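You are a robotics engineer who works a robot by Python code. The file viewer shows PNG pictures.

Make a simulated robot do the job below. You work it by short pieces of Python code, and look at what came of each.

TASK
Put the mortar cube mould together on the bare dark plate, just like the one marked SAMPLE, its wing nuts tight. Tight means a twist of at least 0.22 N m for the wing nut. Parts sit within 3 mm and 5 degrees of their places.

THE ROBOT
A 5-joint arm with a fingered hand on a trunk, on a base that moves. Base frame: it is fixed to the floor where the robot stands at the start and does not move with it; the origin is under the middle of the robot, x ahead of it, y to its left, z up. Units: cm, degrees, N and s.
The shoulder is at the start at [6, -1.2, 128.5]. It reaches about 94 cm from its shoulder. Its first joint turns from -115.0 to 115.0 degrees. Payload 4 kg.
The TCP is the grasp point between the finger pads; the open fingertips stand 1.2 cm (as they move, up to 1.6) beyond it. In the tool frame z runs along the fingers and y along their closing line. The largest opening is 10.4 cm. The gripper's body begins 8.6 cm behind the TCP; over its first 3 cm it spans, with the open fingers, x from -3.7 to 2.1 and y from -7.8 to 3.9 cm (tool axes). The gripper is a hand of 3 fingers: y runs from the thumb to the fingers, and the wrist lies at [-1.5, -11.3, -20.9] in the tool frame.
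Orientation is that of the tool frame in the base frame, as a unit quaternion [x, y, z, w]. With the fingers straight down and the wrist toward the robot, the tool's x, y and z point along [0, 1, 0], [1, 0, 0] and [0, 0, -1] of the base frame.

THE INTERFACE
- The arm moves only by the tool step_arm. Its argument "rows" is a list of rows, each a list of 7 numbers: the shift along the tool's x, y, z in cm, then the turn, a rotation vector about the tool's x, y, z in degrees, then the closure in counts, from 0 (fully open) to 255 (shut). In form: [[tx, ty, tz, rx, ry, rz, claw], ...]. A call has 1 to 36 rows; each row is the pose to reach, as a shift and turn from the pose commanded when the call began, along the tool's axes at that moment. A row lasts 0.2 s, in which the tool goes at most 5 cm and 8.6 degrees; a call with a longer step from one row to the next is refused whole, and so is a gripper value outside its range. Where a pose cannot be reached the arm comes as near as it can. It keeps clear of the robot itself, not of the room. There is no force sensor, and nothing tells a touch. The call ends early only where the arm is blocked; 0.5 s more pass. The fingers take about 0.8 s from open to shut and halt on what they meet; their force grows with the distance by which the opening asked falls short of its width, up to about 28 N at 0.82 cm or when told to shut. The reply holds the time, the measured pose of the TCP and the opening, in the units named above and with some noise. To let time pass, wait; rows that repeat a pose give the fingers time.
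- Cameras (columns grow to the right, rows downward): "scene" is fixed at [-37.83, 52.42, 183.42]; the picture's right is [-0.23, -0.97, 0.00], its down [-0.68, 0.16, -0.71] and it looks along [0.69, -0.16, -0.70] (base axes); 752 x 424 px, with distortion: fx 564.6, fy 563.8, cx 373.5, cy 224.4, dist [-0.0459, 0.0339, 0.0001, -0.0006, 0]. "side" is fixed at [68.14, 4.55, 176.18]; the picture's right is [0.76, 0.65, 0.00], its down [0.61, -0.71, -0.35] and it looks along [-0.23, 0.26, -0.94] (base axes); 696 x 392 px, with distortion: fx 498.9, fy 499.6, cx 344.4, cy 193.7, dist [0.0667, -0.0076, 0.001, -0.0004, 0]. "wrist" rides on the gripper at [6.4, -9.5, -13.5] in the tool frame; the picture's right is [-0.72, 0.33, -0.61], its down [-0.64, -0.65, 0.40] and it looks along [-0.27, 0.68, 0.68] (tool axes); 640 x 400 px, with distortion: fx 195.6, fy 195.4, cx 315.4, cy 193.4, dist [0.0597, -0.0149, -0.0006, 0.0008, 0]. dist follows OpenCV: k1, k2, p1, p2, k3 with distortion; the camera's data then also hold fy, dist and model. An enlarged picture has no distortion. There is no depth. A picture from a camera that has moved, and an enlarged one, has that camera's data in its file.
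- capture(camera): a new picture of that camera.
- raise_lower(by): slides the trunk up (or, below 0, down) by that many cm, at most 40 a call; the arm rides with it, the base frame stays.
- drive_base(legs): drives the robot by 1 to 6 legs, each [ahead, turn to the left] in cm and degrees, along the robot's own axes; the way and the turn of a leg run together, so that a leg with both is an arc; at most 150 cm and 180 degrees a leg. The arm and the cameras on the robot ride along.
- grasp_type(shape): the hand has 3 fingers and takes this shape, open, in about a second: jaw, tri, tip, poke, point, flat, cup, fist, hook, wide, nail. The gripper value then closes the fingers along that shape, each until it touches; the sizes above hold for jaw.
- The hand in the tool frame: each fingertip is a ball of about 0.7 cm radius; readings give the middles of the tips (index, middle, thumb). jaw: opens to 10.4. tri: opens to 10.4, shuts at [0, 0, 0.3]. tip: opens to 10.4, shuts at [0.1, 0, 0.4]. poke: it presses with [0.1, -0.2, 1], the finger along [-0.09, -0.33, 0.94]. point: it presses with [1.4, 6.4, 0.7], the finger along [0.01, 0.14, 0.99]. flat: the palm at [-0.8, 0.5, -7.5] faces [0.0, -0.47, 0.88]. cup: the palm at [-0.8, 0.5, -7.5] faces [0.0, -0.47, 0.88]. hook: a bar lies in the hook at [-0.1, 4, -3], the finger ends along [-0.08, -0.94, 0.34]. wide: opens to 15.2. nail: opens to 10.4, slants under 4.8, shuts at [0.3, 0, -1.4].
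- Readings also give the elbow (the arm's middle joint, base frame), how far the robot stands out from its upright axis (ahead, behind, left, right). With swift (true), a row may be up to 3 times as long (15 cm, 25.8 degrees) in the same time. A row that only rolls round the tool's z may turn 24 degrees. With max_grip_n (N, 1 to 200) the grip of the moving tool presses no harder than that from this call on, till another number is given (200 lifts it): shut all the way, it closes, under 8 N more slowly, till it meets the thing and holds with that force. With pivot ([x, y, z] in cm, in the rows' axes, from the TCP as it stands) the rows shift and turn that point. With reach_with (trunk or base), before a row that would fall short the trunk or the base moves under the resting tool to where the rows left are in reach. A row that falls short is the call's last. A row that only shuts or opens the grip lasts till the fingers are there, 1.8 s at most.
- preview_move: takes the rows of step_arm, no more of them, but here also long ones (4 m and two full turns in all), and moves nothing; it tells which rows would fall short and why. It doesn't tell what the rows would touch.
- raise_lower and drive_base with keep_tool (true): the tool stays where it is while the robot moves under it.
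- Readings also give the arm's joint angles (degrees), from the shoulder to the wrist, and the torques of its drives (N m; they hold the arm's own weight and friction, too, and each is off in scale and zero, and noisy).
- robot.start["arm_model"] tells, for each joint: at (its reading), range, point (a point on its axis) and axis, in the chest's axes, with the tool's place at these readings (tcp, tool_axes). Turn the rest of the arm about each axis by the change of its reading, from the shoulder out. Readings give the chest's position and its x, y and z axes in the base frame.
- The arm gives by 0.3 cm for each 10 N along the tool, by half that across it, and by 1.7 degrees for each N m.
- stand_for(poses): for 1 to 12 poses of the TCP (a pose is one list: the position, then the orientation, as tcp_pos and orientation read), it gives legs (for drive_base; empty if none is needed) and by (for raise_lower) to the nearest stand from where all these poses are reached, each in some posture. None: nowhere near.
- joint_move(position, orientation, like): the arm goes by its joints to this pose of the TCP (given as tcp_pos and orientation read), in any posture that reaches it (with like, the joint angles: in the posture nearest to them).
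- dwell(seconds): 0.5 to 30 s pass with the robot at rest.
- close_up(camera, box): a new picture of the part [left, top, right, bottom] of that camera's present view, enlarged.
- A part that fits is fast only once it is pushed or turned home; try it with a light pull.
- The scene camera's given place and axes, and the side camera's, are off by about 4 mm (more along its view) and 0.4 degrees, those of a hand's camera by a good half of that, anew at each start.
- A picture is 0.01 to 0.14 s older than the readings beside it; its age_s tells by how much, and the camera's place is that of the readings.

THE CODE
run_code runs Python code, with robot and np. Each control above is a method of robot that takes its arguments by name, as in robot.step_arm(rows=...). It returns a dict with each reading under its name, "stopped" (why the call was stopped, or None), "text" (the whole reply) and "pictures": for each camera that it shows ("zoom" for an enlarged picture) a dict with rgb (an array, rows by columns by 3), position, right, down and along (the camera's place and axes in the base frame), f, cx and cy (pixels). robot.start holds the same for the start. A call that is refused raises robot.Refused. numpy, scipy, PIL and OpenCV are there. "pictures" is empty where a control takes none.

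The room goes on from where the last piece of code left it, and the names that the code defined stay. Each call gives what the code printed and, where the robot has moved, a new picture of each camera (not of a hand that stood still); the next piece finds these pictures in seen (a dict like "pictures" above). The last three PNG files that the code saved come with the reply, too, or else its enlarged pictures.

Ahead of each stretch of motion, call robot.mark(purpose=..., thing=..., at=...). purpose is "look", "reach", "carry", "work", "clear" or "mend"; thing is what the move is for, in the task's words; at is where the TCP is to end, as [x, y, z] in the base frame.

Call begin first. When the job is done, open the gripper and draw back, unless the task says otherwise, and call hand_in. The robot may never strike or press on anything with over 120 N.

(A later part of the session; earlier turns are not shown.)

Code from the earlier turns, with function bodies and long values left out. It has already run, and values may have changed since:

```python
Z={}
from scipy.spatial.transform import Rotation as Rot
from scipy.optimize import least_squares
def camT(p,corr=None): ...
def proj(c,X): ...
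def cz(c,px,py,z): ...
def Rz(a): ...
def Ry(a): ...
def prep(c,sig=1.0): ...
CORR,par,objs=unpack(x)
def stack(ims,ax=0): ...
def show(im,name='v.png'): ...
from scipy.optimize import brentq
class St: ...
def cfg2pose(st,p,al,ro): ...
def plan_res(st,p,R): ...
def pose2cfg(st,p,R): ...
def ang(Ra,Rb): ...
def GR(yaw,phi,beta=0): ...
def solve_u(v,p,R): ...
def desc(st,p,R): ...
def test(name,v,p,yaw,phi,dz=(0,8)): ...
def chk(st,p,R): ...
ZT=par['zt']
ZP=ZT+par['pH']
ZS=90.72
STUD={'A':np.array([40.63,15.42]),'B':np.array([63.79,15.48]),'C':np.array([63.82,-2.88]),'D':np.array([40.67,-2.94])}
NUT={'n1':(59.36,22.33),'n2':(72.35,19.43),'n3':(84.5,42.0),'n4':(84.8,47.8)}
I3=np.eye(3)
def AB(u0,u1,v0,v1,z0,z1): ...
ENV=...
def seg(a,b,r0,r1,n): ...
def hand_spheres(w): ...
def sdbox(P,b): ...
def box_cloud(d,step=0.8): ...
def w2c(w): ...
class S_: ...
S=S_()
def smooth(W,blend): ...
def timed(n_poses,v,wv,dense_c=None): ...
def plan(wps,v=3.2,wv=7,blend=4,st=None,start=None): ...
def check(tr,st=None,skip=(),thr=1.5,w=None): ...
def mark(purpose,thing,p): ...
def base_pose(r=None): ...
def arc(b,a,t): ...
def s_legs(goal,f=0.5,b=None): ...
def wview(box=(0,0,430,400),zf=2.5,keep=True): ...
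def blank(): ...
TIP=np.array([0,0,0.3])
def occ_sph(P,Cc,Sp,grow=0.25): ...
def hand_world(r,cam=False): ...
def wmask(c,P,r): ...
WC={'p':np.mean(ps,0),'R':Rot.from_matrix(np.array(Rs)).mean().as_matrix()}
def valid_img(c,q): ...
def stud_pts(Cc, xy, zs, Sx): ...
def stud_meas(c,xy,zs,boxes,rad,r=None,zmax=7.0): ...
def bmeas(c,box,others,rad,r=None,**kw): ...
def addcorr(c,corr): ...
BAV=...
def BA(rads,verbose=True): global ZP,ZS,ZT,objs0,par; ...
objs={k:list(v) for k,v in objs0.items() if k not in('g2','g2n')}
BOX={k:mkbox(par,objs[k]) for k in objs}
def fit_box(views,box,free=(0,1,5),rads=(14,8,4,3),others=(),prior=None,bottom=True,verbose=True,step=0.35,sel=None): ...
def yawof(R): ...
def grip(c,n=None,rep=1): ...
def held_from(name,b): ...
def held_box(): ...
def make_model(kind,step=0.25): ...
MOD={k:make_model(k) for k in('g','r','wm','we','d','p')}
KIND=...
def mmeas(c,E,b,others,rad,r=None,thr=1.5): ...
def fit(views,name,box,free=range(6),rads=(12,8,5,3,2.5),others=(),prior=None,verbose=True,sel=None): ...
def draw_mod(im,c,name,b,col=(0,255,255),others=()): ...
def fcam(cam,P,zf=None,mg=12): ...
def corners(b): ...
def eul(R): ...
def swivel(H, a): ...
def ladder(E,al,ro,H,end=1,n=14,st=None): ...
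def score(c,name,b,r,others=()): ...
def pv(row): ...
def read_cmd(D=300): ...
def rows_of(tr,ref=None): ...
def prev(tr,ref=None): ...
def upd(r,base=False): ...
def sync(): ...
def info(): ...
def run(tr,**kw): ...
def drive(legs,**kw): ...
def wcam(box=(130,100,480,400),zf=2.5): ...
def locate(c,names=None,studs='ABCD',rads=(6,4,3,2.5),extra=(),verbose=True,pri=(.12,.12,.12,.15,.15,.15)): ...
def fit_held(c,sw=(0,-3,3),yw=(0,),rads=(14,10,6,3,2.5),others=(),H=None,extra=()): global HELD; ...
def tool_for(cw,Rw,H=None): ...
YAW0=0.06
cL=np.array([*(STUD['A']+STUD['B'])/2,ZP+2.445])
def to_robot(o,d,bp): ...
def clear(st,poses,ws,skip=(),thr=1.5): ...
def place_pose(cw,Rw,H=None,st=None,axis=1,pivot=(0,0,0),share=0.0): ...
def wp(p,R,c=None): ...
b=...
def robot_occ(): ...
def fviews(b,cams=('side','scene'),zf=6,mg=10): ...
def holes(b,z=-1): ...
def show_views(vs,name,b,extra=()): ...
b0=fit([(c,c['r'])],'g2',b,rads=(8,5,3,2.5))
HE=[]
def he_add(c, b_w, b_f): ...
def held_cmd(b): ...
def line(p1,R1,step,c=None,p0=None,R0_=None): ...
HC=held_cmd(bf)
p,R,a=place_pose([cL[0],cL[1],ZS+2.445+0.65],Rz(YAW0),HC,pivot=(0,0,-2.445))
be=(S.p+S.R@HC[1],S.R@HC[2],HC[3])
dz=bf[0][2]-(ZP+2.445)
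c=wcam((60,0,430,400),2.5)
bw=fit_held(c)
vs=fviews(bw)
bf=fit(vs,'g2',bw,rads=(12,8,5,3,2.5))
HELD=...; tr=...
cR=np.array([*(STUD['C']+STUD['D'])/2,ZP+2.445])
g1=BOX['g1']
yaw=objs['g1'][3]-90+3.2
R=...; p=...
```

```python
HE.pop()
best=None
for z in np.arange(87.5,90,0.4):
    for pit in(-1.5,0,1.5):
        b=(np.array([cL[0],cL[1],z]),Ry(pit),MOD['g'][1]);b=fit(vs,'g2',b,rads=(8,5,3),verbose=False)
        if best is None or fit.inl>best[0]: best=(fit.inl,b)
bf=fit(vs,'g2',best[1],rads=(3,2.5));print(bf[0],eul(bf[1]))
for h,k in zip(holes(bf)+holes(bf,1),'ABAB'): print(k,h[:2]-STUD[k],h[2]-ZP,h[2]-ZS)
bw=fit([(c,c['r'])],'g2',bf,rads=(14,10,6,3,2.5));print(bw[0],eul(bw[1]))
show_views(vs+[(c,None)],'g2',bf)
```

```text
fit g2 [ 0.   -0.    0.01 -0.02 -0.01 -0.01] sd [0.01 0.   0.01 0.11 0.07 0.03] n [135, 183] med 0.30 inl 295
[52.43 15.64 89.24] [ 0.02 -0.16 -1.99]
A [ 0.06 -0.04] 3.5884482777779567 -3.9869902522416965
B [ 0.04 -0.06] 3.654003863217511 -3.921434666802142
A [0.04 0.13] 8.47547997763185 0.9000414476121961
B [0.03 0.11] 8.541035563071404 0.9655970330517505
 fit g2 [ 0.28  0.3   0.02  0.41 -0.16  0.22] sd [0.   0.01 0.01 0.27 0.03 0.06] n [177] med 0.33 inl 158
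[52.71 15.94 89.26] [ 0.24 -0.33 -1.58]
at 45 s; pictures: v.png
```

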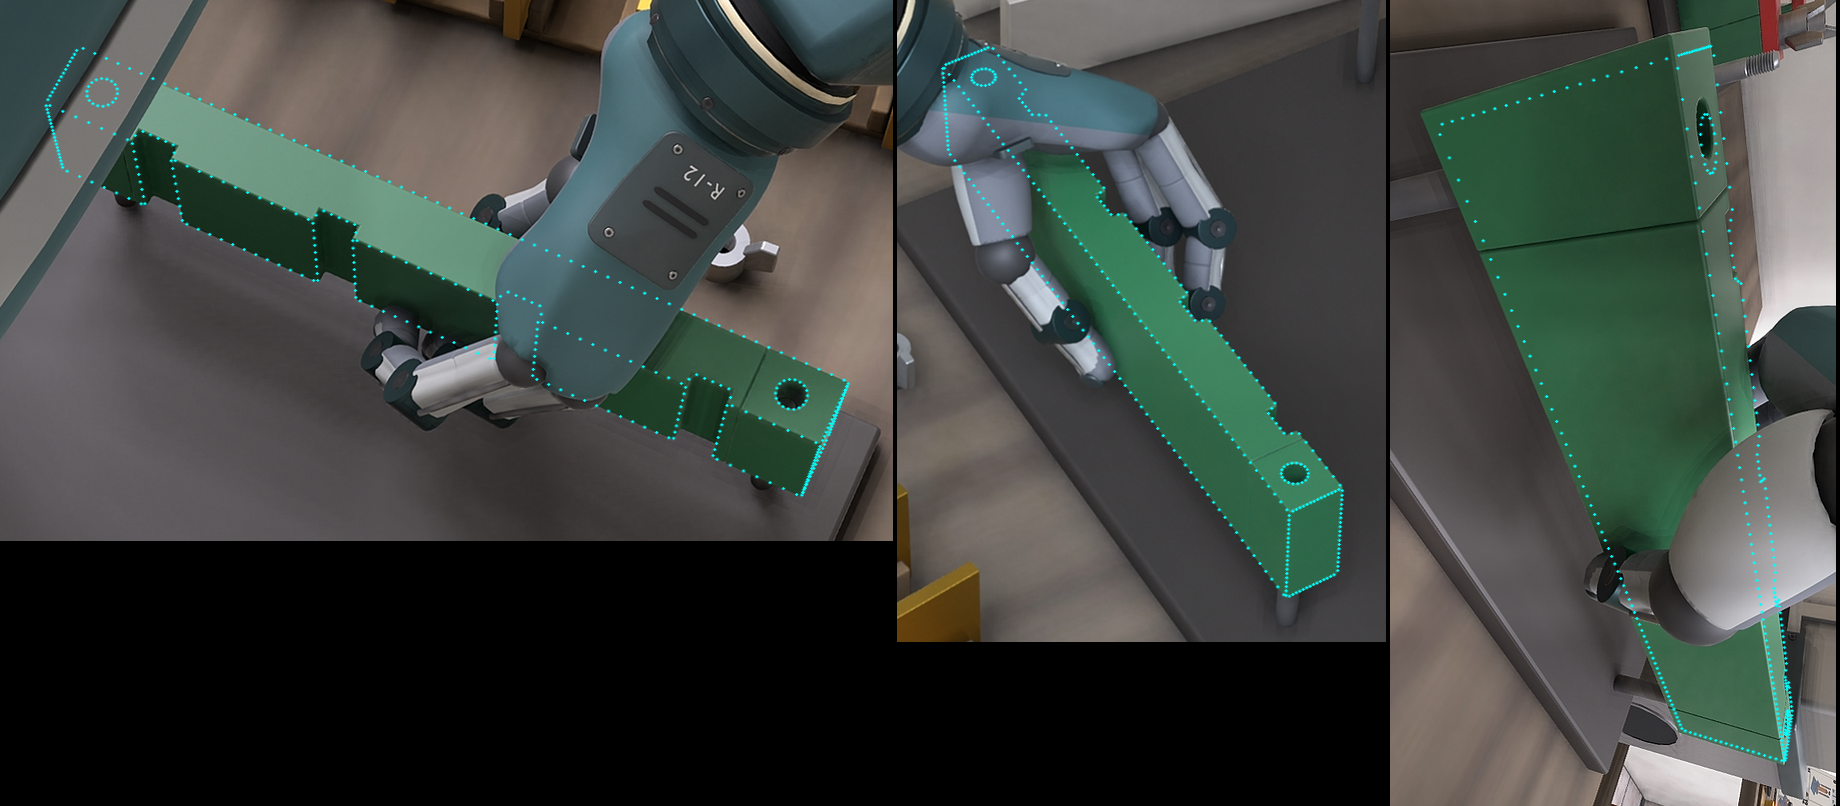

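```python
he_add(c,bw,bf)
mark('mend','green side wall',S.p)
r=robot.step_arm(rows=[[0,0,0,0,0,0,w2c(x)] for x in(2.0,2.15,2.3,2.45,2.45,2.45)],max_grip_n=4);upd(r);S.c=w2c(2.45);info()
def find_on_studs(name,cxy,zs,vs,yaw=0):
    best=None
    for z in zs:
        b=(np.array([cxy[0],cxy[1],z]),Rz(yaw),MOD[KIND[name]][1])
        try: b=fit(vs,name,b,rads=(8,5,3),verbose=False)
        except Exception: continue
        if best is None or fit.inl>best[0]: best=(fit.inl,b)
    b=fit(vs,name,best[1],rads=(3,2.5));print(b[0],eul(b[1]),'bottom above plate %.2f'%(b[0][2]-b[2][2]/2-ZP));return b
vs=fviews((cL+[0,0,2],I3,(26,2.2,9)));bf=find_on_studs('g2',cL,np.arange(85.6,89.7,0.4),vs)
show_views(vs,'g2',bf)
```

```text
t 46.6 St(44.03,-0.63,h=0.26,z=147.2) p [52.85 15.61 86.72] meas-cmd [0.04 0.01 0.04] [-0.07  0.04 -0.03] w 2.8 q [-56.2  95.2  90.   44.2 132.1] tq [ -0.34 -12.08  -0.31   0.57   0.15] tips [ 0.54  1.82  0.3  -1.19  1.94  0.39 -0.42 -1.95  0.19]
 fit g2 [-0.01 -0.01 -0.01  0.05  0.02  0.02] sd [0.01 0.   0.01 0.1  0.05 0.03] n [140, 191] med 0.22 inl 302
[52.38 15.55 85.83] [ 0.06 -0.11 -0.23] bottom above plate 0.21
at 47 s; pictures: scene, wrist, side, v.png
```

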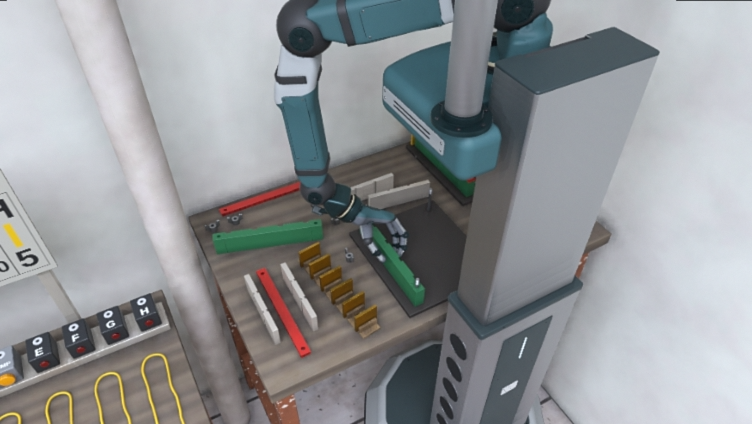

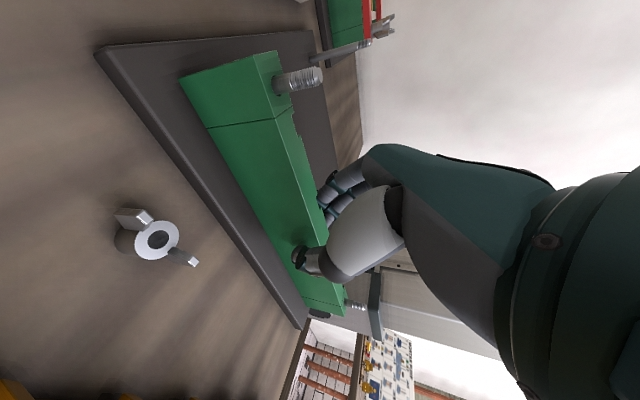

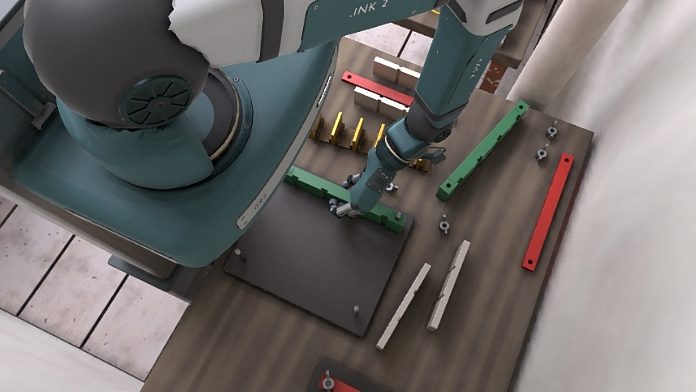

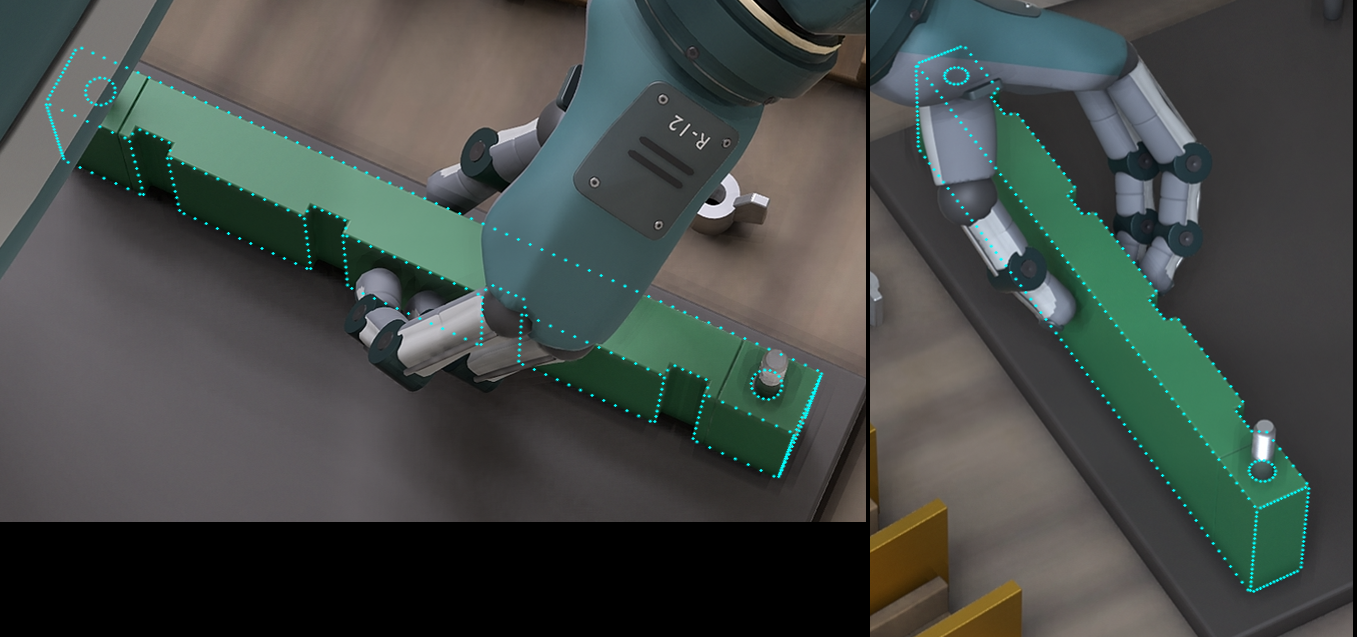

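```python
BOX['g2']=bf;HELD=None
mark('clear','green side wall',S.p+[0,0,9])
tr=[(S.p,S.R,w2c(3.6))]+line(S.p+[0,0,1.0],S.R,0.5,c=w2c(4.4));tr+=plan([wp(S.p+[0,0,9.5],S.R)],v=2.8,start=[*tr[-1][0],*pose2cfg(S.st,S.p,S.R),tr[-1][2]]);check(tr,w=2.8)
run(tr,max_grip_n=200);info()
vs=fviews((cL,I3,(26,2.2,6)));bf=find_on_studs('g2',cL,[85.6,85.9],vs);BOX['g2']=bf
show_views(vs,'g2',bf,['plate'])
```

```text
9 rows q [-56.  79.  90.  43. 132.] [-56.  95. 107.  44. 132.] OK {'g2': (0.54, 1, 0)}
t 48.9 St(44.04,-0.64,h=0.26,z=147.2) p [52.85 15.61 96.22] meas-cmd [-0.03  0.08 -0.06] [-0.04 -0.16  0.05] w 4.28 q [-56.4  79.3 106.8  43.1 132.2] tq [ -0.47 -11.83   0.07   0.75   0.08] tips [ 0.65  2.93  0.43 -1.14  2.94  0.4   0.04 -2.99  0.35]
 fit g2 [-0.   -0.   -0.01  0.04  0.02 -0.01] sd [0.01 0.   0.01 0.08 0.04 0.02] n [153, 261] med 0.19 inl 384
[52.38 15.55 85.81] [ 0.03 -0.08 -0.12] bottom above plate 0.19
at 49 s; pictures: scene, wrist, side, v.png
```

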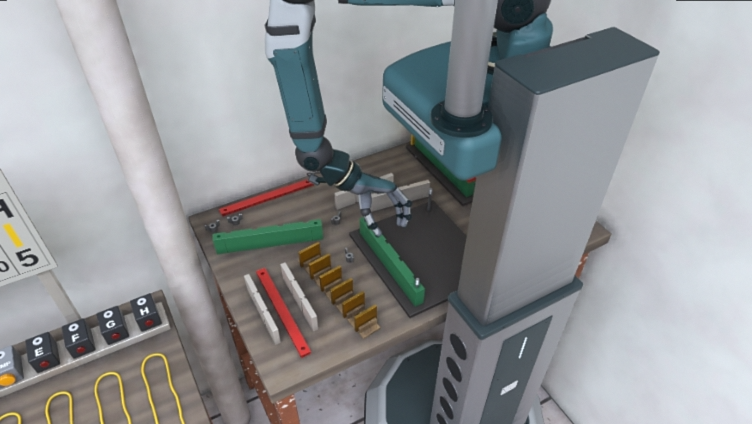

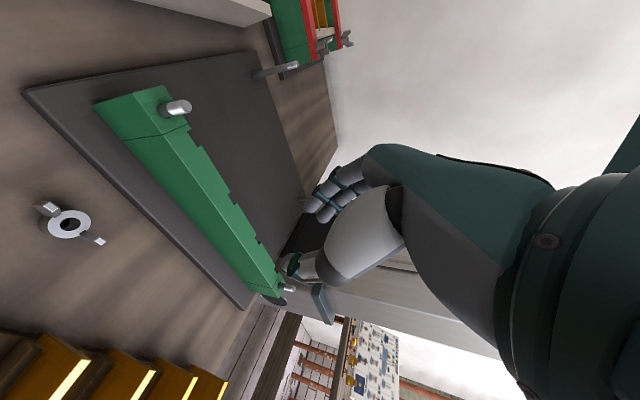

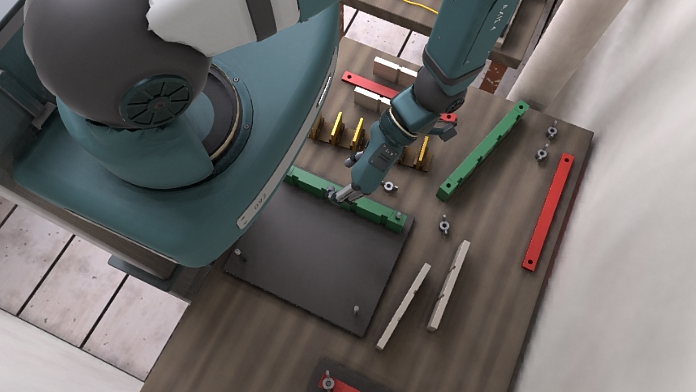

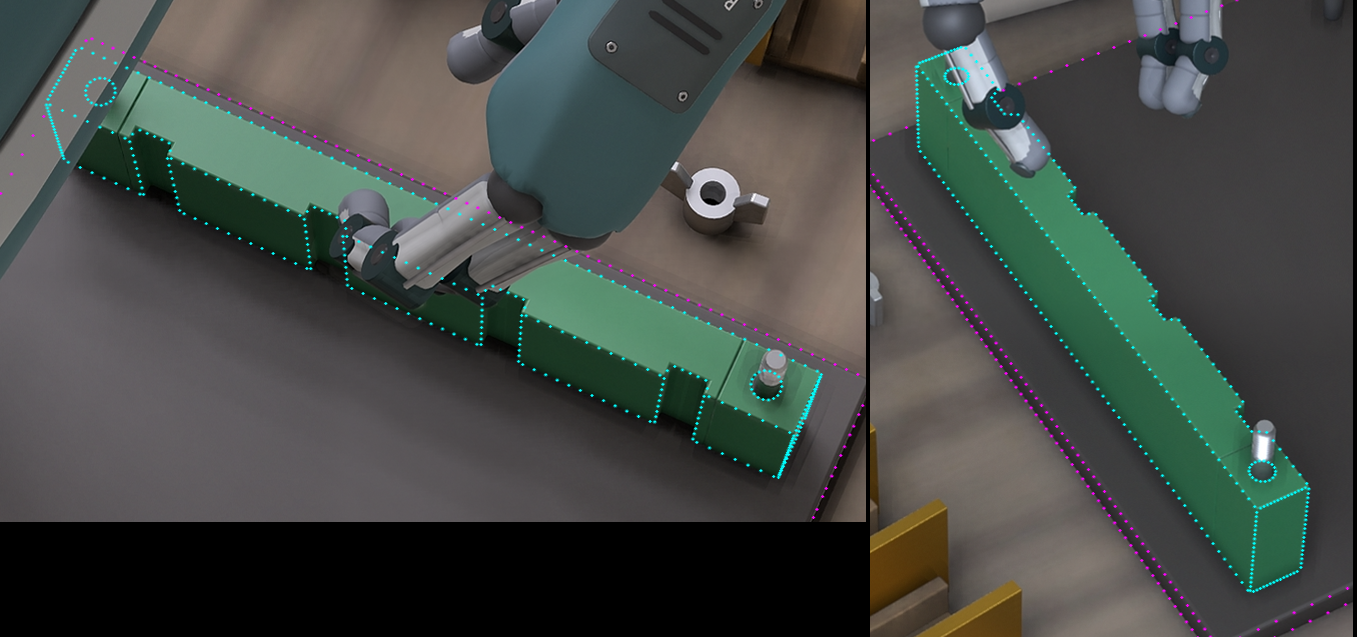

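```python
cs0=prep(camT(Z['M_side'],CORR['side']),1.2);cc0=prep(camT(Z['M_scene'],CORR['scene']),1.2);cs0['wrist']=cc0['wrist']=False
KIND['sg']='g';KIND['sr']='r'
bs=fit([(cs0,None),(cc0,None)],'sr',(np.array([76.3,-15.3,ZT+1.1+4.89+0.455]),I3),rads=(12,8,5,3,2.5),sel=lambda E:np.abs(E[:,5])+(np.abs(np.abs(E[:,0])-11.58)>0.6)>0);print('sample red bar',bs[0],eul(bs[1]),'plate thickness',bs[0][2]-0.455-4.89-ZT)
print('stud foot',[cz(cc0,*proj(cc0,np.array([*STUD[k],ZT+1.2])),ZT+1.2) for k in 'A'])
c=wcam((0,0,430,400),3)
g=fit([(c,c['r'])],'g2',(BOX['g2'][0]+[.2,.25,0],BOX['g2'][1]),rads=(14,10,6,3,2.5));print(g[0],eul(g[1]));he_add(c,g,BOX['g2'])
ims=[]
im=cc0['rgb'].copy();draw_mod(im,cc0,'sr',bs);q=proj(cc0,corners(bs));l,t=(q.min(0)-40).astype(int);r_,b_=(q.max(0)+130).astype(int);show(im[max(t,0):b_,l:r_])
# hand-eye data
D=[]
for v in BAV[3:]:
    t_=addcorr(v['c'],CORR['wrist']+v['nz']);D.append((v['c'],t_['C'],t_['R'],np.array([0,0,25.])))
for h in HE:
    R_=WC['R']@h['tR'].T;D.append((dict(C=h['tp']+h['tR']@WC['p'],R=R_),h['C'],h['R'],h['P']))
def he_res(x):
    r=[];F=Rot.from_rotvec(np.radians(x[9:12])).as_matrix();o=np.array([55,10,88.])
    for c0,C_,R_,P in D:
        t_=addcorr(c0,x[:6]);X=o+F@(t_['C']+t_['R'].T@P-o)+x[6:9]
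        r+=[(X-(C_+R_.T@P))/0.08,np.degrees(Rot.from_matrix(F@t_['R'].T@R_).as_rotvec())/0.15]
    return np.concatenate(r+[x[:6]/0.25,x[6:9]/0.3,x[9:12]/[.1,.1,.3]])
sol=least_squares(he_res,np.r_[CORR['wrist'],np.zeros(6)]);print(sol.x,np.sqrt(np.diag(np.linalg.inv(sol.jac.T@sol.jac))));print(sol.fun[:-12].reshape(-1,6))
```

```text
fit sr [ 0.08 -0.05  0.22  0.27  0.02  0.03] sd [0.01 0.01 0.01 0.41 0.07 0.06] n [26, 161] med 0.11 inl 191
sample red bar [ 76.38 -15.35  88.83] [0.03 0.02 0.27] plate thickness 1.3186439911232668
stud foot [array([40.8 , 15.59, 83.37])]
 fit g2 [-0.1  -0.14  0.11  0.11  0.23 -0.1 ] sd [0.   0.01 0.03 0.1  0.11 0.07] n [250] med 0.15 inl 249
[52.47 15.66 85.92] [-0.08  0.15 -0.02]
[ 0.04 -0.03  0.24  0.02 -0.27 -0.28 -0.17 -0.05  0.09 -0.05  0.01  0.01] [0.16 0.1  0.07 0.09 0.08 0.07 0.08 0.08 0.16 0.06 0.06 0.08]
[[-0.17 -0.44  0.19 -0.51  0.1  -0.72]
 [ 0.68  0.75  0.22 -0.1  -0.19  0.19]
 [-0.64 -0.5  -0.39 -0.28  0.26 -0.49]
 [ 0.14  0.41 -1.06  0.1  -1.79  0.83]
 [ 1.23  1.24 -0.09  2.05 -1.04  1.24]
 [-1.08 -1.41  1.05  0.06  1.57 -0.92]]
at 49 s; pictures: v.png
```

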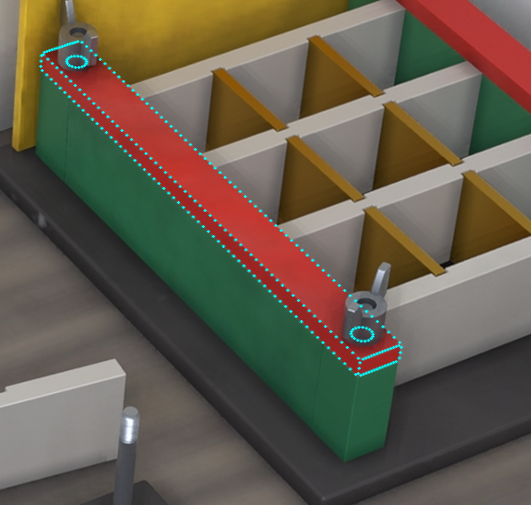

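```python
CORR['wrist']=sol.x[:6].copy();FS=-sol.x[6:9].copy();FS[2]=-0.09
for k in('side','scene'): CORR[k][:3]+=camT(robot.start['pictures'][k])['R']@FS
par['pH']=1.2;MOD['p']=(MOD['p'][0],MOD['p'][1])
for k in BOX: BOX[k]=(BOX[k][0]+FS,BOX[k][1],BOX[k][2])
BOX['plate']=(BOX['plate'][0]+[0,0,0.12],BOX['plate'][1],BOX['plate'][2])
for k in STUD: STUD[k]=STUD[k]+FS[:2]
for h in HE: h['C']=h['C']+FS
D=[(c0,C_+FS,R_,P) for c0,C_,R_,P in D]
ZT+=FS[2];ZS+=FS[2];ZP=ZT+1.2;par['zt']=ZT
NUT={k:np.array(v)+[.22,.12]+FS[:2] for k,v in NUT.items()}
NB={k:AB(s[0]-1.5,s[0]+1.5,s[1]-1.5,s[1]+1.5,ZT,ZT+2.5) for k,s in NUT.items()}
for k,s in STUD.items(): ENV['stud'+k]=AB(s[0]-.4,s[0]+.4,s[1]-.4,s[1]+.4,ZP,ZS)
ENV['table']=AB(35.45,93,-39.6,52.4,77.5,ZT)
cL=np.array([*(STUD['A']+STUD['B'])/2,ZP+2.445]);cR=np.array([*(STUD['C']+STUD['D'])/2,ZP+2.445]);CM=(cL+cR)/2;print(ZT,ZP,ZS,cL,cR,CM,BOX['g2'][0])
LEGS=[AB(39,43,47.3,51,0,77),AB(39,43,-38.2,-34.6,0,77),AB(43,88,47.3,51,0,77),AB(43,88,-38.2,-34.6,0,77),AB(22,28,65,71,0,77),ENV['rwall']]
_a=np.radians(np.arange(0,360,5));_rad=np.maximum(29.7,np.where(np.abs(np.cos(_a))<0.3,32.6/np.abs(np.sin(_a)).clip(.1),0))
OUTL=np.c_[_rad*np.cos(_a),_rad*np.sin(_a),np.full(len(_a),10.)]
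def base_clear(b0,legs):
    b=np.array(b0,float);cm=lm=99
    for a,t in legs:
        for s in np.linspace(0,1,12):
            q=arc(b,a*s,t*s);M=Rz(q[2]);col=np.array([[-4.2,13.4,0],[-4.2,-13.4,0],[-15.5,13.4,0],[-15.5,-13.4,0]])@M.T
            cm=min(cm,35.45-(q[0]+col[:,0].max()));P=OUTL@M.T+[q[0],q[1],0];lm=min(lm,min(sdbox(P,L_).min() for L_ in LEGS))
        b=q
    return b,cm,lm
bp=base_pose()
for s0 in(6,8,10,12):
  for u_end in(20.8,17,14):
    legs=[[-s0,0]]+s_legs([u_end,13.0,0],0.5,arc(bp,-s0,0));print(s0,u_end,np.round(legs,1).tolist(),base_clear(bp,legs))
blank()
```

```text
82.07799081326193 83.27799081326194 90.66227239595605 [52.56 15.65 85.72] [52.57 -2.73 85.72] [52.56  6.46 85.72] [52.55 15.6  85.72]
6 20.8 [[-6.0, 0.0], [-10.2, -102.5], [-10.2, 102.3]] (array([20.8, 13. ,  0. ]), np.float64(-7.299021080536242), np.float64(1.241558367723247))
6 17 [[-6.0, 0.0], [-11.2, -85.7], [-11.2, 85.5]] (array([17., 13.,  0.]), np.float64(-2.0417378558121015), np.float64(1.241558367723247))
6 14 [[-6.0, 0.0], [-12.2, -75.4], [-12.2, 75.2]] (array([14., 13.,  0.]), np.float64(0.6067174781601352), np.float64(1.241558367723247))
8 20.8 [[-8.0, 0.0], [-9.8, -113.3], [-9.8, 113.1]] (array([20.8, 13. ,  0. ]), np.float64(-8.317174980060145), np.float64(1.2421477865998263))
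8 17 [[-8.0, 0.0], [-10.6, -94.0], [-10.6, 93.8]] (array([17., 13.,  0.]), np.float64(-2.4087118775281624), np.float64(1.2421477865998263))
8 14 [[-8.0, 0.0], [-11.5, -82.1], [-11.5, 81.9]] (array([14., 13.,  0.]), np.float64(0.8188827062362236), np.float64(1.2421477865998263))
10 20.8 [[-10.0, 0.0], [-9.6, -125.7], [-9.6, 125.5]] (array([20.8, 13. ,  0. ]), np.float64(-8.815830387723985), np.float64(1.2409237038295693))
10 17 [[-10.0, 0.0], [-10.1, -103.6], [-10.1, 103.4]] (array([17., 13.,  0.]), np.float64(-3.625808119572824), np.float64(1.2409237038295693))
10 14 [[-10.0, 0.0], [-10.9, -89.8], [-10.9, 89.6]] (array([14., 13.,  0.]), np.float64(1.1233524877424301), np.float64(1.2409237038295693))
12 20.8 [[-12.0, 0.0], [-9.6, -139.6], [-9.6, 139.4]] (array([20.8, 13. ,  0. ]), np.float64(-8.505460074636787), np.float64(1.2411500077319424))
12 17 [[-12.0, 0.0], [-9.8, -114.5], [-9.8, 114.3]] (array([17., 13.,  0.]), np.float64(-4.603956129560721), np.float64(1.2411500077319424))
12 14 [[-12.0, 0.0], [-10.4, -98.7], [-10.4, 98.5]] (array([14., 13.,  0.]), np.float64(-0.0415550080418825), np.float64(1.2411500077319424))
at 49 s; pictures: none, as the robot has not moved
```

```python
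def st_of(b): return St(b[0]+6.05*np.cos(np.radians(b[2])),b[1]+6.05*np.sin(np.radians(b[2]))+0.1,b[2],S.st.J[2])
g1=BOX['g1'];yaw=yawof(g1[1])-90+3.0
Rg=GR(yaw,-35.5);pg=np.array([*g1[0][:2],ZT+3.2])-Rg@TIP+0.1*Rg[:,0]
goal=np.array([37.5,13.1,0])
for hs in(22,26,30,34):
    L=brentq(lambda L:plan_res(st_of(arc(goal,-L,hs)),pg,Rg),5,80);bs_=arc(goal,-L,hs);print(hs,L,bs_,desc(st_of(bs_),pg,Rg))
hs=26;L=brentq(lambda L:plan_res(st_of(arc(goal,-L,hs)),pg,Rg),5,80);bs_=arc(goal,-L,hs)
def arc_turn(goal,b=None):
    b=base_pose() if b is None else b
    x=least_squares(lambda x:arc(b,*x)[:2]-goal[:2],[goal[0]-b[0],0]).x;return [[float(x[0]),float(x[1])],[0.0,float(goal[2]-b[2]-x[1])]]
legs=arc_turn(bs_);print(legs,base_clear(base_pose(),legs),base_clear(bs_,[[L,-hs]]))
al,ro=pose2cfg(st_of(bs_),pg,Rg)
pn=S.st.J+Rz(20)@[33,0,0];pn[2]=99
tr=plan([((58,16,101),-20,105,None),(pn,al,ro,None)],v=3.5,wv=7.5)
if check(tr,thr=3) and base_clear(base_pose(),legs)[1]>0.8:
    mark('reach','green side wall',pg);run(tr);drive(legs);info()
```

```text
22 20.41752330234189 [17.58  9.23 22.  ] al 49 ro 50 q [ -1. 102.  73. -44.  50.] wrist [ 59.5  27.  101.7] wrad 39.5 err 0.00
26 22.047165954344234 [16.2   8.18 26.  ] al 49 ro 50 q [  3. 102.  69. -41.  50.] wrist [ 59.5  27.  101.7] wrad 41.1 err 0.00
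30 24.517699607566573 [14.09  6.83 30.  ] al 49 ro 50 q [  7. 104.  63. -36.  50.] wrist [ 59.5  27.  101.7] wrad 43.7 err 0.00
34 28.674730627290636 [10.48  4.84 34.  ] al 49 ro 50 q [ 11. 108.  50. -28.  50.] wrist [ 59.5  27.  101.7] wrad 47.8 err 0.00
[[-24.11299051338721, -45.16358757344898], [0.0, 70.96358757344898]] (array([16.2 ,  8.18, 26.  ]), np.float64(1.6777397926462143), np.float64(0.7886922857535801)) (array([37.5, 13.1,  0. ]), np.float64(2.1500000000000057), np.float64(1.1562807877610837))
17 rows q [-55.  63. 108. -87.  50.] [-13.  86. 139.  41. 131.] OK {}
base [16.65  7.98 25.2 ]
 sync: meas-cmd [ 0.08 -0.08 -0.07] [ 0.09 -0.    0.08] planres 0.03
t 58.3 St(21.72,10.65,h=25.27,z=147.3) p [45.09 33.92 99.15] meas-cmd [ 0.08 -0.08 -0.07] [ 0.09 -0.    0.08] w 4.28 q [-13.3  86.1 131.2 -86.7  49.9] tq [ -0.64 -10.39   2.75  -0.88   0.1 ] tips [ 0.65  2.93  0.43 -1.14  2.94  0.4   0.04 -2.99  0.35]
at 58 s; pictures: scene, wrist, side
```

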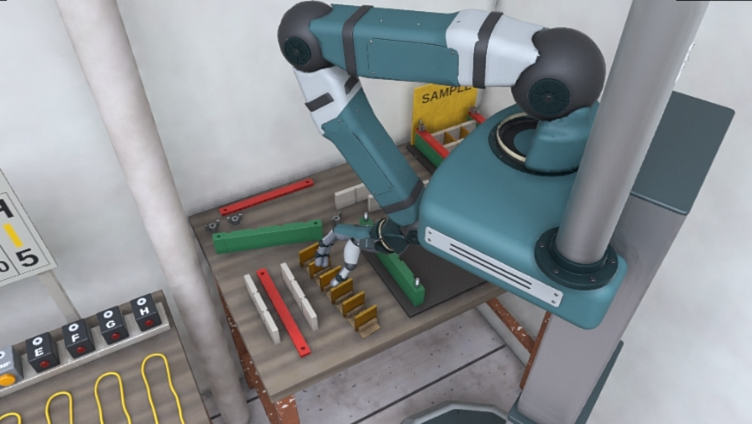

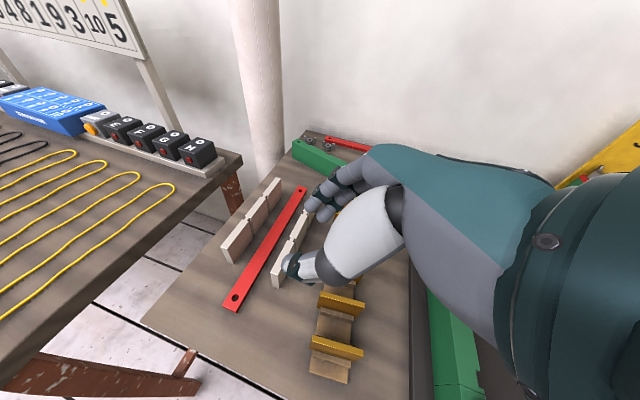

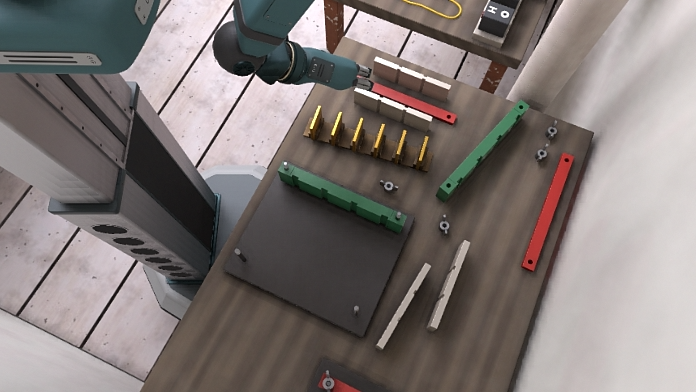

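```python
def grasp_pose(b,yaw,depth,xoff=0.1,along=0.0,st=None):
    tip=b[0]+b[1]@np.array([along,0,0]);tip[2]=b[0][2]+b[2][2]/2-depth
    f=lambda ph:(lambda R:(tip-R@TIP+xoff*R[:,0],R))(GR(yaw,ph))
    ph=brentq(lambda ph:plan_res(st or S.st,*f(ph)),-70,70);return(*f(ph),ph)
def remeasure(name,c,**kw):
    b=fit([(c,c['r'])],name,BOX[name],free=(0,1,5),others=[BOX[k] for k in BOX if k!=name and k!='plate'],**kw);print(' ',name,'moved',b[0]-BOX[name][0],'yaw %.2f'%(yawof(b[1])-yawof(BOX[name][1])));return b
pg,Rg,ph=grasp_pose(BOX['g1'],yawof(BOX['g1'][1])-90+3.0,1.7);print(ph,desc(S.st,pg,Rg))
tr=plan([wp(pg+[-3,-1,9],Rg),wp(pg+[0,0,4.2],Rg)],v=3.5)
if check(tr,thr=2):
    run(tr);info();c=wcam((130,100,480,400));b=remeasure('g1',c)
    im=c['rgb'].copy();draw_mod(im,c,'g1',b);show(im)
```

```text
-35.907376242419765 al 50 ro 50 q [  2. 103.  69. -41.  50.] wrist [ 59.5  26.9 101.6] wrad 41.1 err 0.00
12 rows q [-12.  83.  79. -86.  50.] [  2.  95. 130. -43.  50.] OK {'g1': (1.91, 11, 11)}
t 61.0 St(21.73,10.66,h=25.27,z=147.3) p [73.85 37.12 89.76] meas-cmd [-0.    0.13  0.02] [-0.03 -0.17  0.13] w 4.28 q [  1.9  94.8  78.9 -43.5  50.2] tq [ -0.09 -14.52  -2.9   -0.91   0.03] tips [ 0.65  2.93  0.43 -1.14  2.94  0.4   0.04 -2.99  0.35]
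 fit g1 [-0.12  0.09 -0.1 ] sd [0.   0.01 0.03] n [195] med 0.19 inl 191
  g1 moved [-0.12  0.09  0.  ] yaw -0.10
at 61 s; pictures: scene, wrist, side, v.png
```

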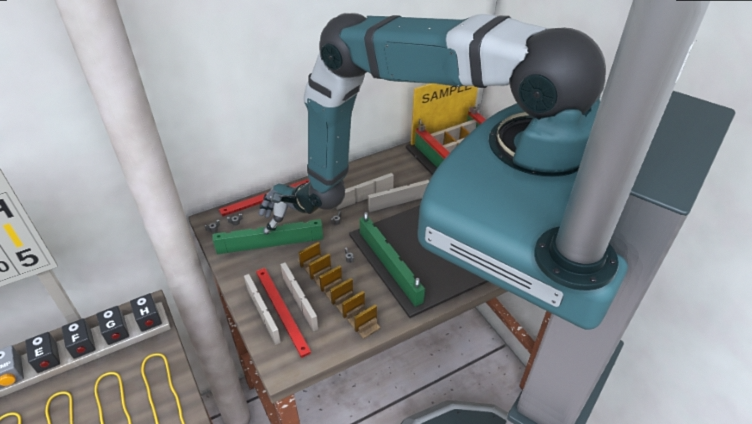

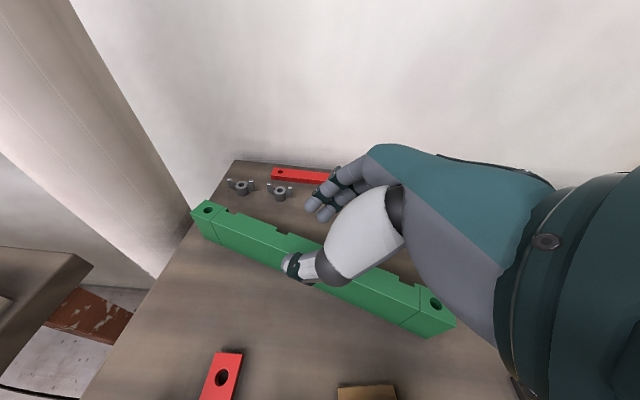

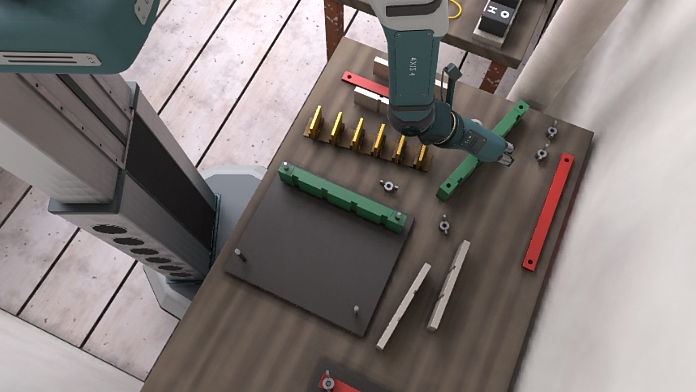

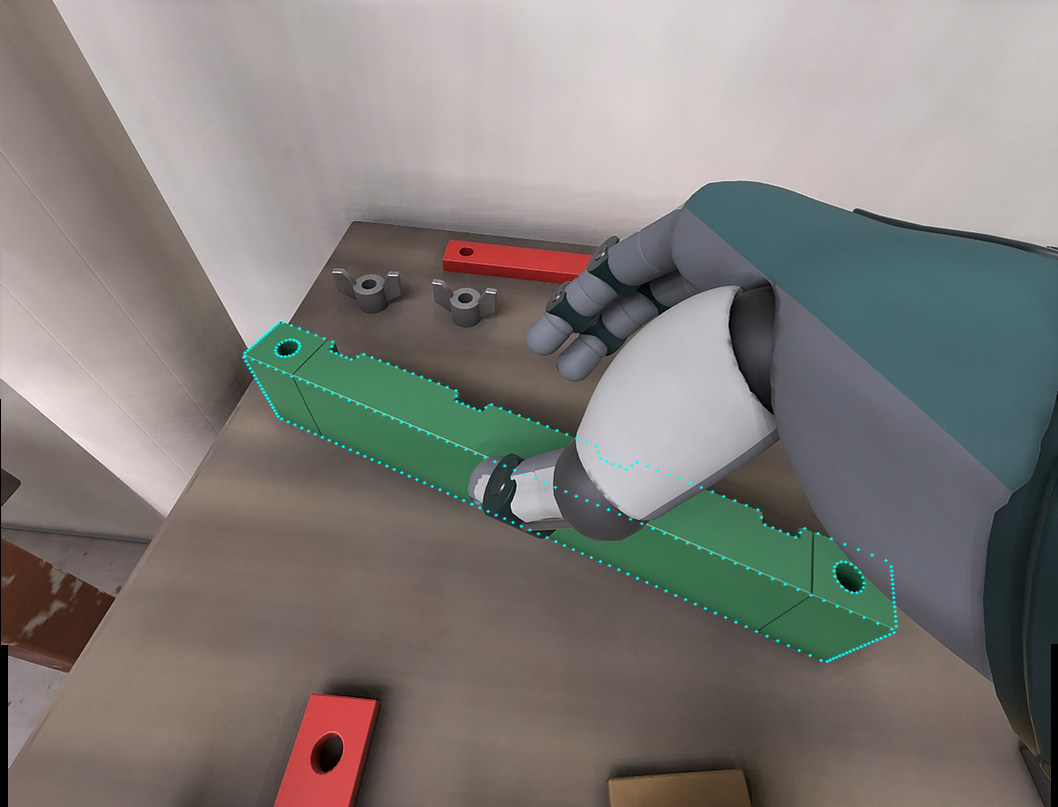

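```python
def take(name,c=None,**kw):
    global HELD
    b=BOX.pop(name);HELD=(name,S.R.T@(b[0]-S.p),S.R.T@b[1],b[2])
tr=line(pg,Rg,1.4);check(tr,thr=1);run(tr);grip(255,200);info();take('g1')
mark('carry','green side wall',cR+[0,0,1])
tr=plan([wp(S.p+[0,0,9],S.R)],v=2.0);run(tr);info()
c=wcam((130,100,480,400));b=fit_held(c,sw=(0,-3,3),yw=(0,3))
p,R=tool_for(cR,Rz(180+YAW0));print(solve_u(13.2,p,R))
im=c['rgb'].copy();draw_mod(im,c,'g1',b);show(im[200:750,150:950])
```

```text
4 rows q [  2.  97.  69. -43.  50.] [  2. 103.  77. -41.  50.] OK {}
t 63.7 St(21.73,10.67,h=25.27,z=147.3) p [73.85 37.12 85.56] meas-cmd [0.11 0.14 0.12] [-0.1  -0.04  0.08] w 1.68 q [  1.9 102.5  69.3 -41.6  50.2] tq [ -0.33 -13.65  -3.73  -1.02   0.06] tips [ 0.67  1.44  0.43 -1.13  1.3   0.34  0.05 -1.66  0.21]
t 65.6 St(21.76,10.66,h=25.26,z=147.3) p [73.85 37.12 94.56] meas-cmd [ 0.14  0.04 -0.05] [-0.14 -0.19  0.04] w 1.28 q [  2.   86.4  88.4 -44.7  50.1] tq [ -0.59 -16.78  -5.5   -1.93   0.45] tips [-0.07  1.38  0.28 -1.22  1.09  0.42  0.24 -1.84  0.32]
 fit g1 [-0.01 -0.05  0.    0.18 -0.13  0.12] sd [0.07 0.05 0.09 0.35 0.28 0.19] n [45] med 0.10 inl 47
  held: pos [73.53 36.48 94.18] ypr [72.76  0.55  0.42] in tool [-0.8  -0.16 -0.03] slip [ 0.64 -0.5   0.13]
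43.14901456707173
at 66 s; pictures: scene, wrist, side, v.png
```

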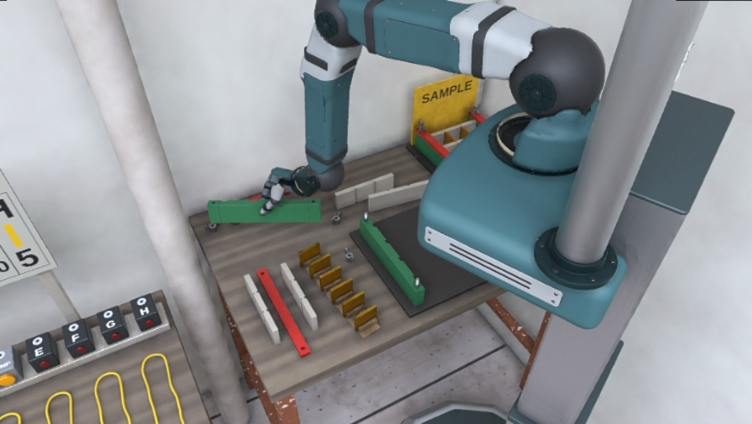

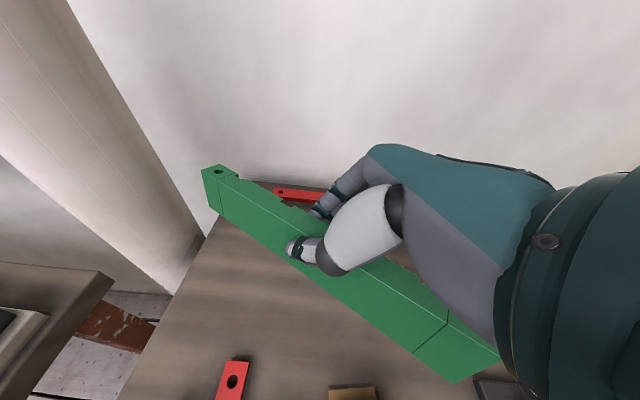

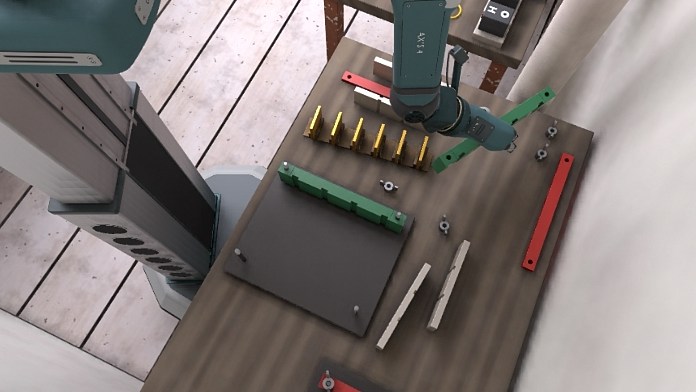

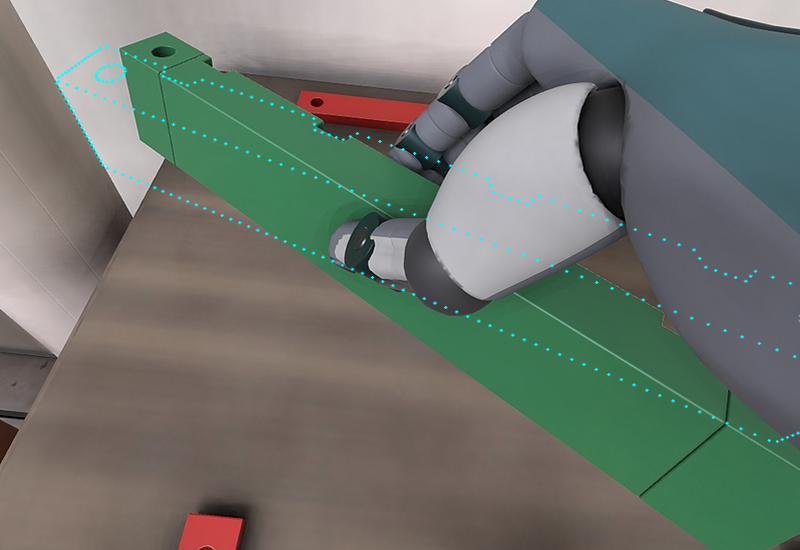

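```python
Hn=('g1',Rg.T@(g1[0]-pg),Rg.T@g1[1],g1[2])
b=fit_held(c,sw=(0,-5,5),yw=(10,14,18,22),H=Hn)
vs=fviews(b,zf=5);bf=fit(vs,'g1',b,rads=(10,6,3,2.5));print(bf[0],eul(bf[1]))
p,R=tool_for(cR,Rz(180+YAW0));u=solve_u(13.2,p,R);print(u,desc(St(u,13.2),p,R))
show_views(vs+[(c,0)],'g1',bf)
```

```text
fit g1 [ 0.    0.    0.   -0.05 -0.01 -0.02] sd [0.01 0.02 0.02 0.16 0.1  0.07] n [153] med 0.17 inl 146
  held: pos [73.52 37.21 93.4 ] ypr [59.66  2.21 10.16] in tool [-0.69 -0.34  1.02] slip [ 0.94 -0.5  16.71]
 fit g1 [ 0.06 -0.09 -0.09 -0.4  -0.72  0.08] sd [0.   0.   0.01 0.06 0.09 0.02] n [247, 248] med 0.23 inl 447
[73.58 37.12 93.31] [59.7   2.19  9.33]
39.63910628053651 al -58 ro -138 q [  41.  104.   71.   63. -138.] wrist [ 69.3 -12.5 100.9] wrad 39.2 err 0.00
at 66 s; pictures: none, as the robot has not moved
```

```python
he_add(c,b,bf)
p,R=tool_for(cR+[0,0,10.5],Rz(180+YAW0));stf=St(solve_u(13.2,p,R),13.2,0,S.st.J[2]);alf,rof=pose2cfg(stf,p,R)
pn=S.st.J+Rz(S.st.h)@(p-stf.J);print(pn,alf,rof)
tr=plan([((66,29,103),25,25,None),((54,15,104.5),-12,-70,None),(pn+[1,1,2.5],alf+6,rof+5,None),(pn,alf,rof,None)],v=2.6,wv=5.5,blend=6)
if check(tr,thr=4,w=2):
    run(tr);info();c=wcam((130,100,520,400));H0=HELD;b=fit_held(c,sw=(0,-4,4),yw=(0,-6,-12,5))
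    p,R=tool_for(cR,Rz(180+YAW0));u=solve_u(13.2,p,R);print(u,desc(St(u,13.2),p,R),clear(St(u,13.2),[(p,R)],[2],thr=3))
    im=c['rgb'].copy();draw_mod(im,c,'g1',b);show(im[100:,100:])
```

```text
[40.2   1.88 97.5 ] -57.882158546038106 -138.00643029641435
38 rows q [   2.   59.   90.  -44. -138.] [ 41.  85. 112.  60.  49.] OK {}
t 74.2 St(21.79,10.64,h=25.27,z=147.3) p [40.2   1.88 97.5 ] meas-cmd [-0.03 -0.08 -0.3 ] [ 0.   -0.18  0.02] w 1.24 q [  40.9   84.6   93.5   59.6 -137.9] tq [  0.18 -13.77   0.83   2.22   0.38] tips [ 1.36  1.25  0.23 -1.15  1.24  0.49  0.22 -1.83  0.3 ]
 fit g1 [ 0.03  0.01  0.   -0.07  0.1   0.09] sd [0.09 0.04 0.07 0.26 0.28 0.25] n [114] med 0.15 inl 118
  held: pos [41.48  3.42 95.7 ] ypr [-138.18   -5.58   -8.13] in tool [-2.57 -0.1   0.28] slip [  1.27   7.23 -17.62]
44.38019172215195 al -48 ro -138 q [  57.   96.   90.   41. -138.] wrist [ 62.2 -14.6 104.3] wrad 33.0 err 0.00 {'held-table': (1.2, 0), 'held-studC': (-0.18, 0), 'held-studD': (-0.18, 0), 'plate': (2.53, 0, 11), 'held-plate': (0.07, 0)}
at 74 s; pictures: scene, wrist, side, v.png
```

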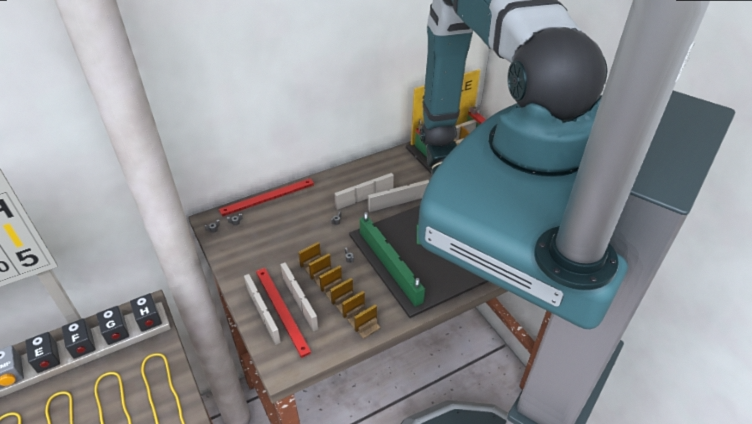

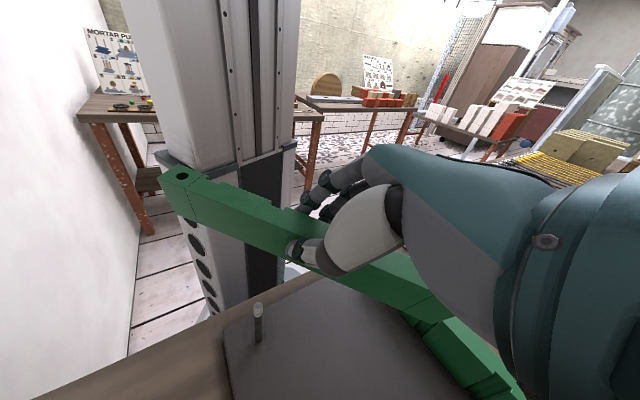

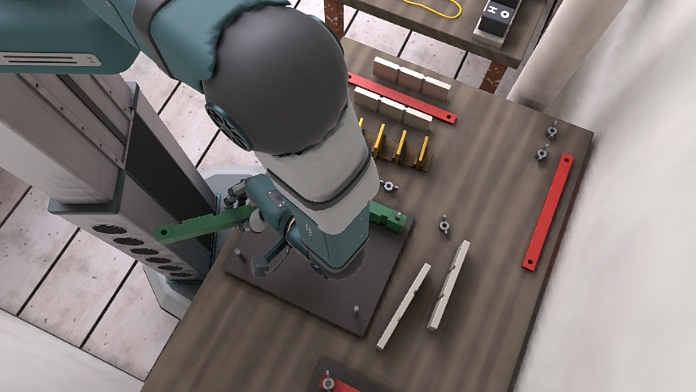

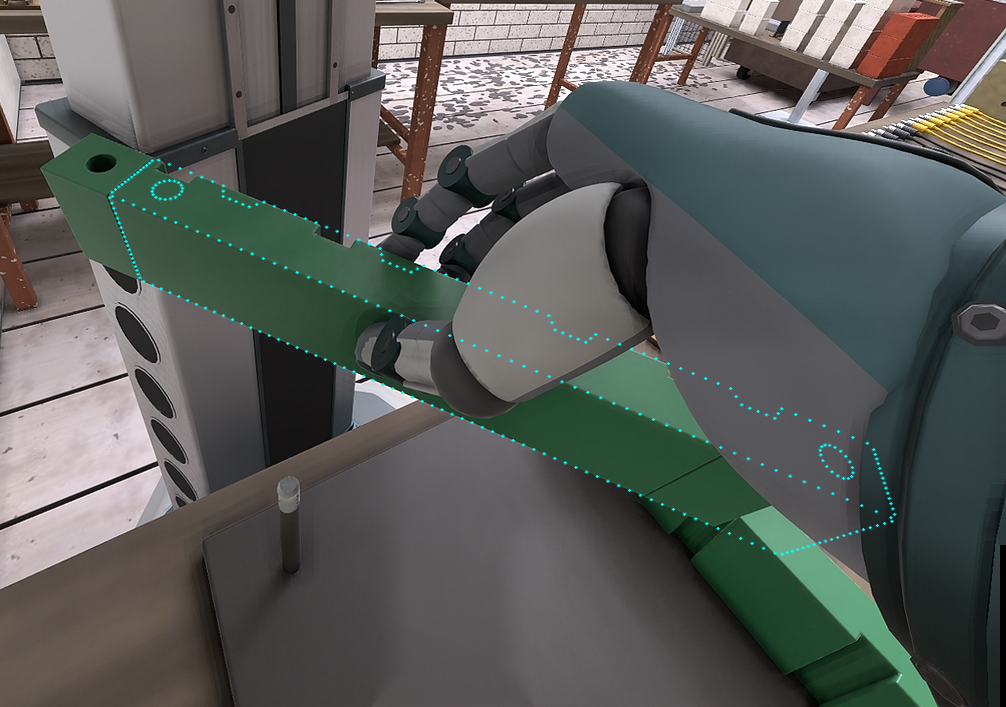

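```python
Hs=(HELD[0],HELD[1]+HELD[2]@np.array([2.6,0,0]),HELD[2],HELD[3]);b=fit_held(c,sw=(0,-2,2),yw=(0,2,-2),H=Hs)
vs=fviews(b,cams=('side',),zf=5);bf=fit(vs+[(c,c['r'])],'g1',b,rads=(6,3,2.5));print(bf[0],eul(bf[1]))
p,R=tool_for(cR,Rz(180+YAW0));u=solve_u(13.2,p,R);print(u,desc(St(u,13.2),p,R),clear(St(u,13.2),[(p,R)],[2],thr=3))
for uu in(44.0,44.3): print(uu,place_pose(cR,Rz(180+YAW0),st=St(uu,13.3))[2])
im=c['rgb'].copy();draw_mod(im,c,'g1',b);show(im[100:,100:])
```

```text
fit g1 [ 0.   -0.01  0.01  0.07 -0.01 -0.04] sd [0.04 0.04 0.02 0.2  0.23 0.2 ] n [141] med 0.36 inl 127
  held: pos [39.76  1.65 96.16] ypr [-138.25   -5.35   -8.8 ] in tool [-0.29 -0.21  1.29] slip [-0.6  -0.24 -0.31]
 fit g1 [ 0.23  0.14 -0.03 -0.35  1.48  1.03] sd [0.01 0.01 0.02 0.16 0.17 0.08] n [84, 128] med 0.51 inl 167
[39.99  1.79 96.13] [-137.15   -6.68   -9.54]
46.81143963313124 al -47 ro -137 q [  57.   97.   90.   41. -137.] wrist [ 64.8 -14.2 104.1] wrad 32.8 err 0.00 {'held-table': (1.2, 0), 'sample': (2.52, 0, 37), 'held-studC': (-0.18, 0), 'held-studD': (-0.18, 0), 'plate': (2.26, 0, 11), 'held-plate': (0.07, 0)}
44.0 -14.192703327337538
44.3 -12.517277189794328
at 74 s; pictures: v.png
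```

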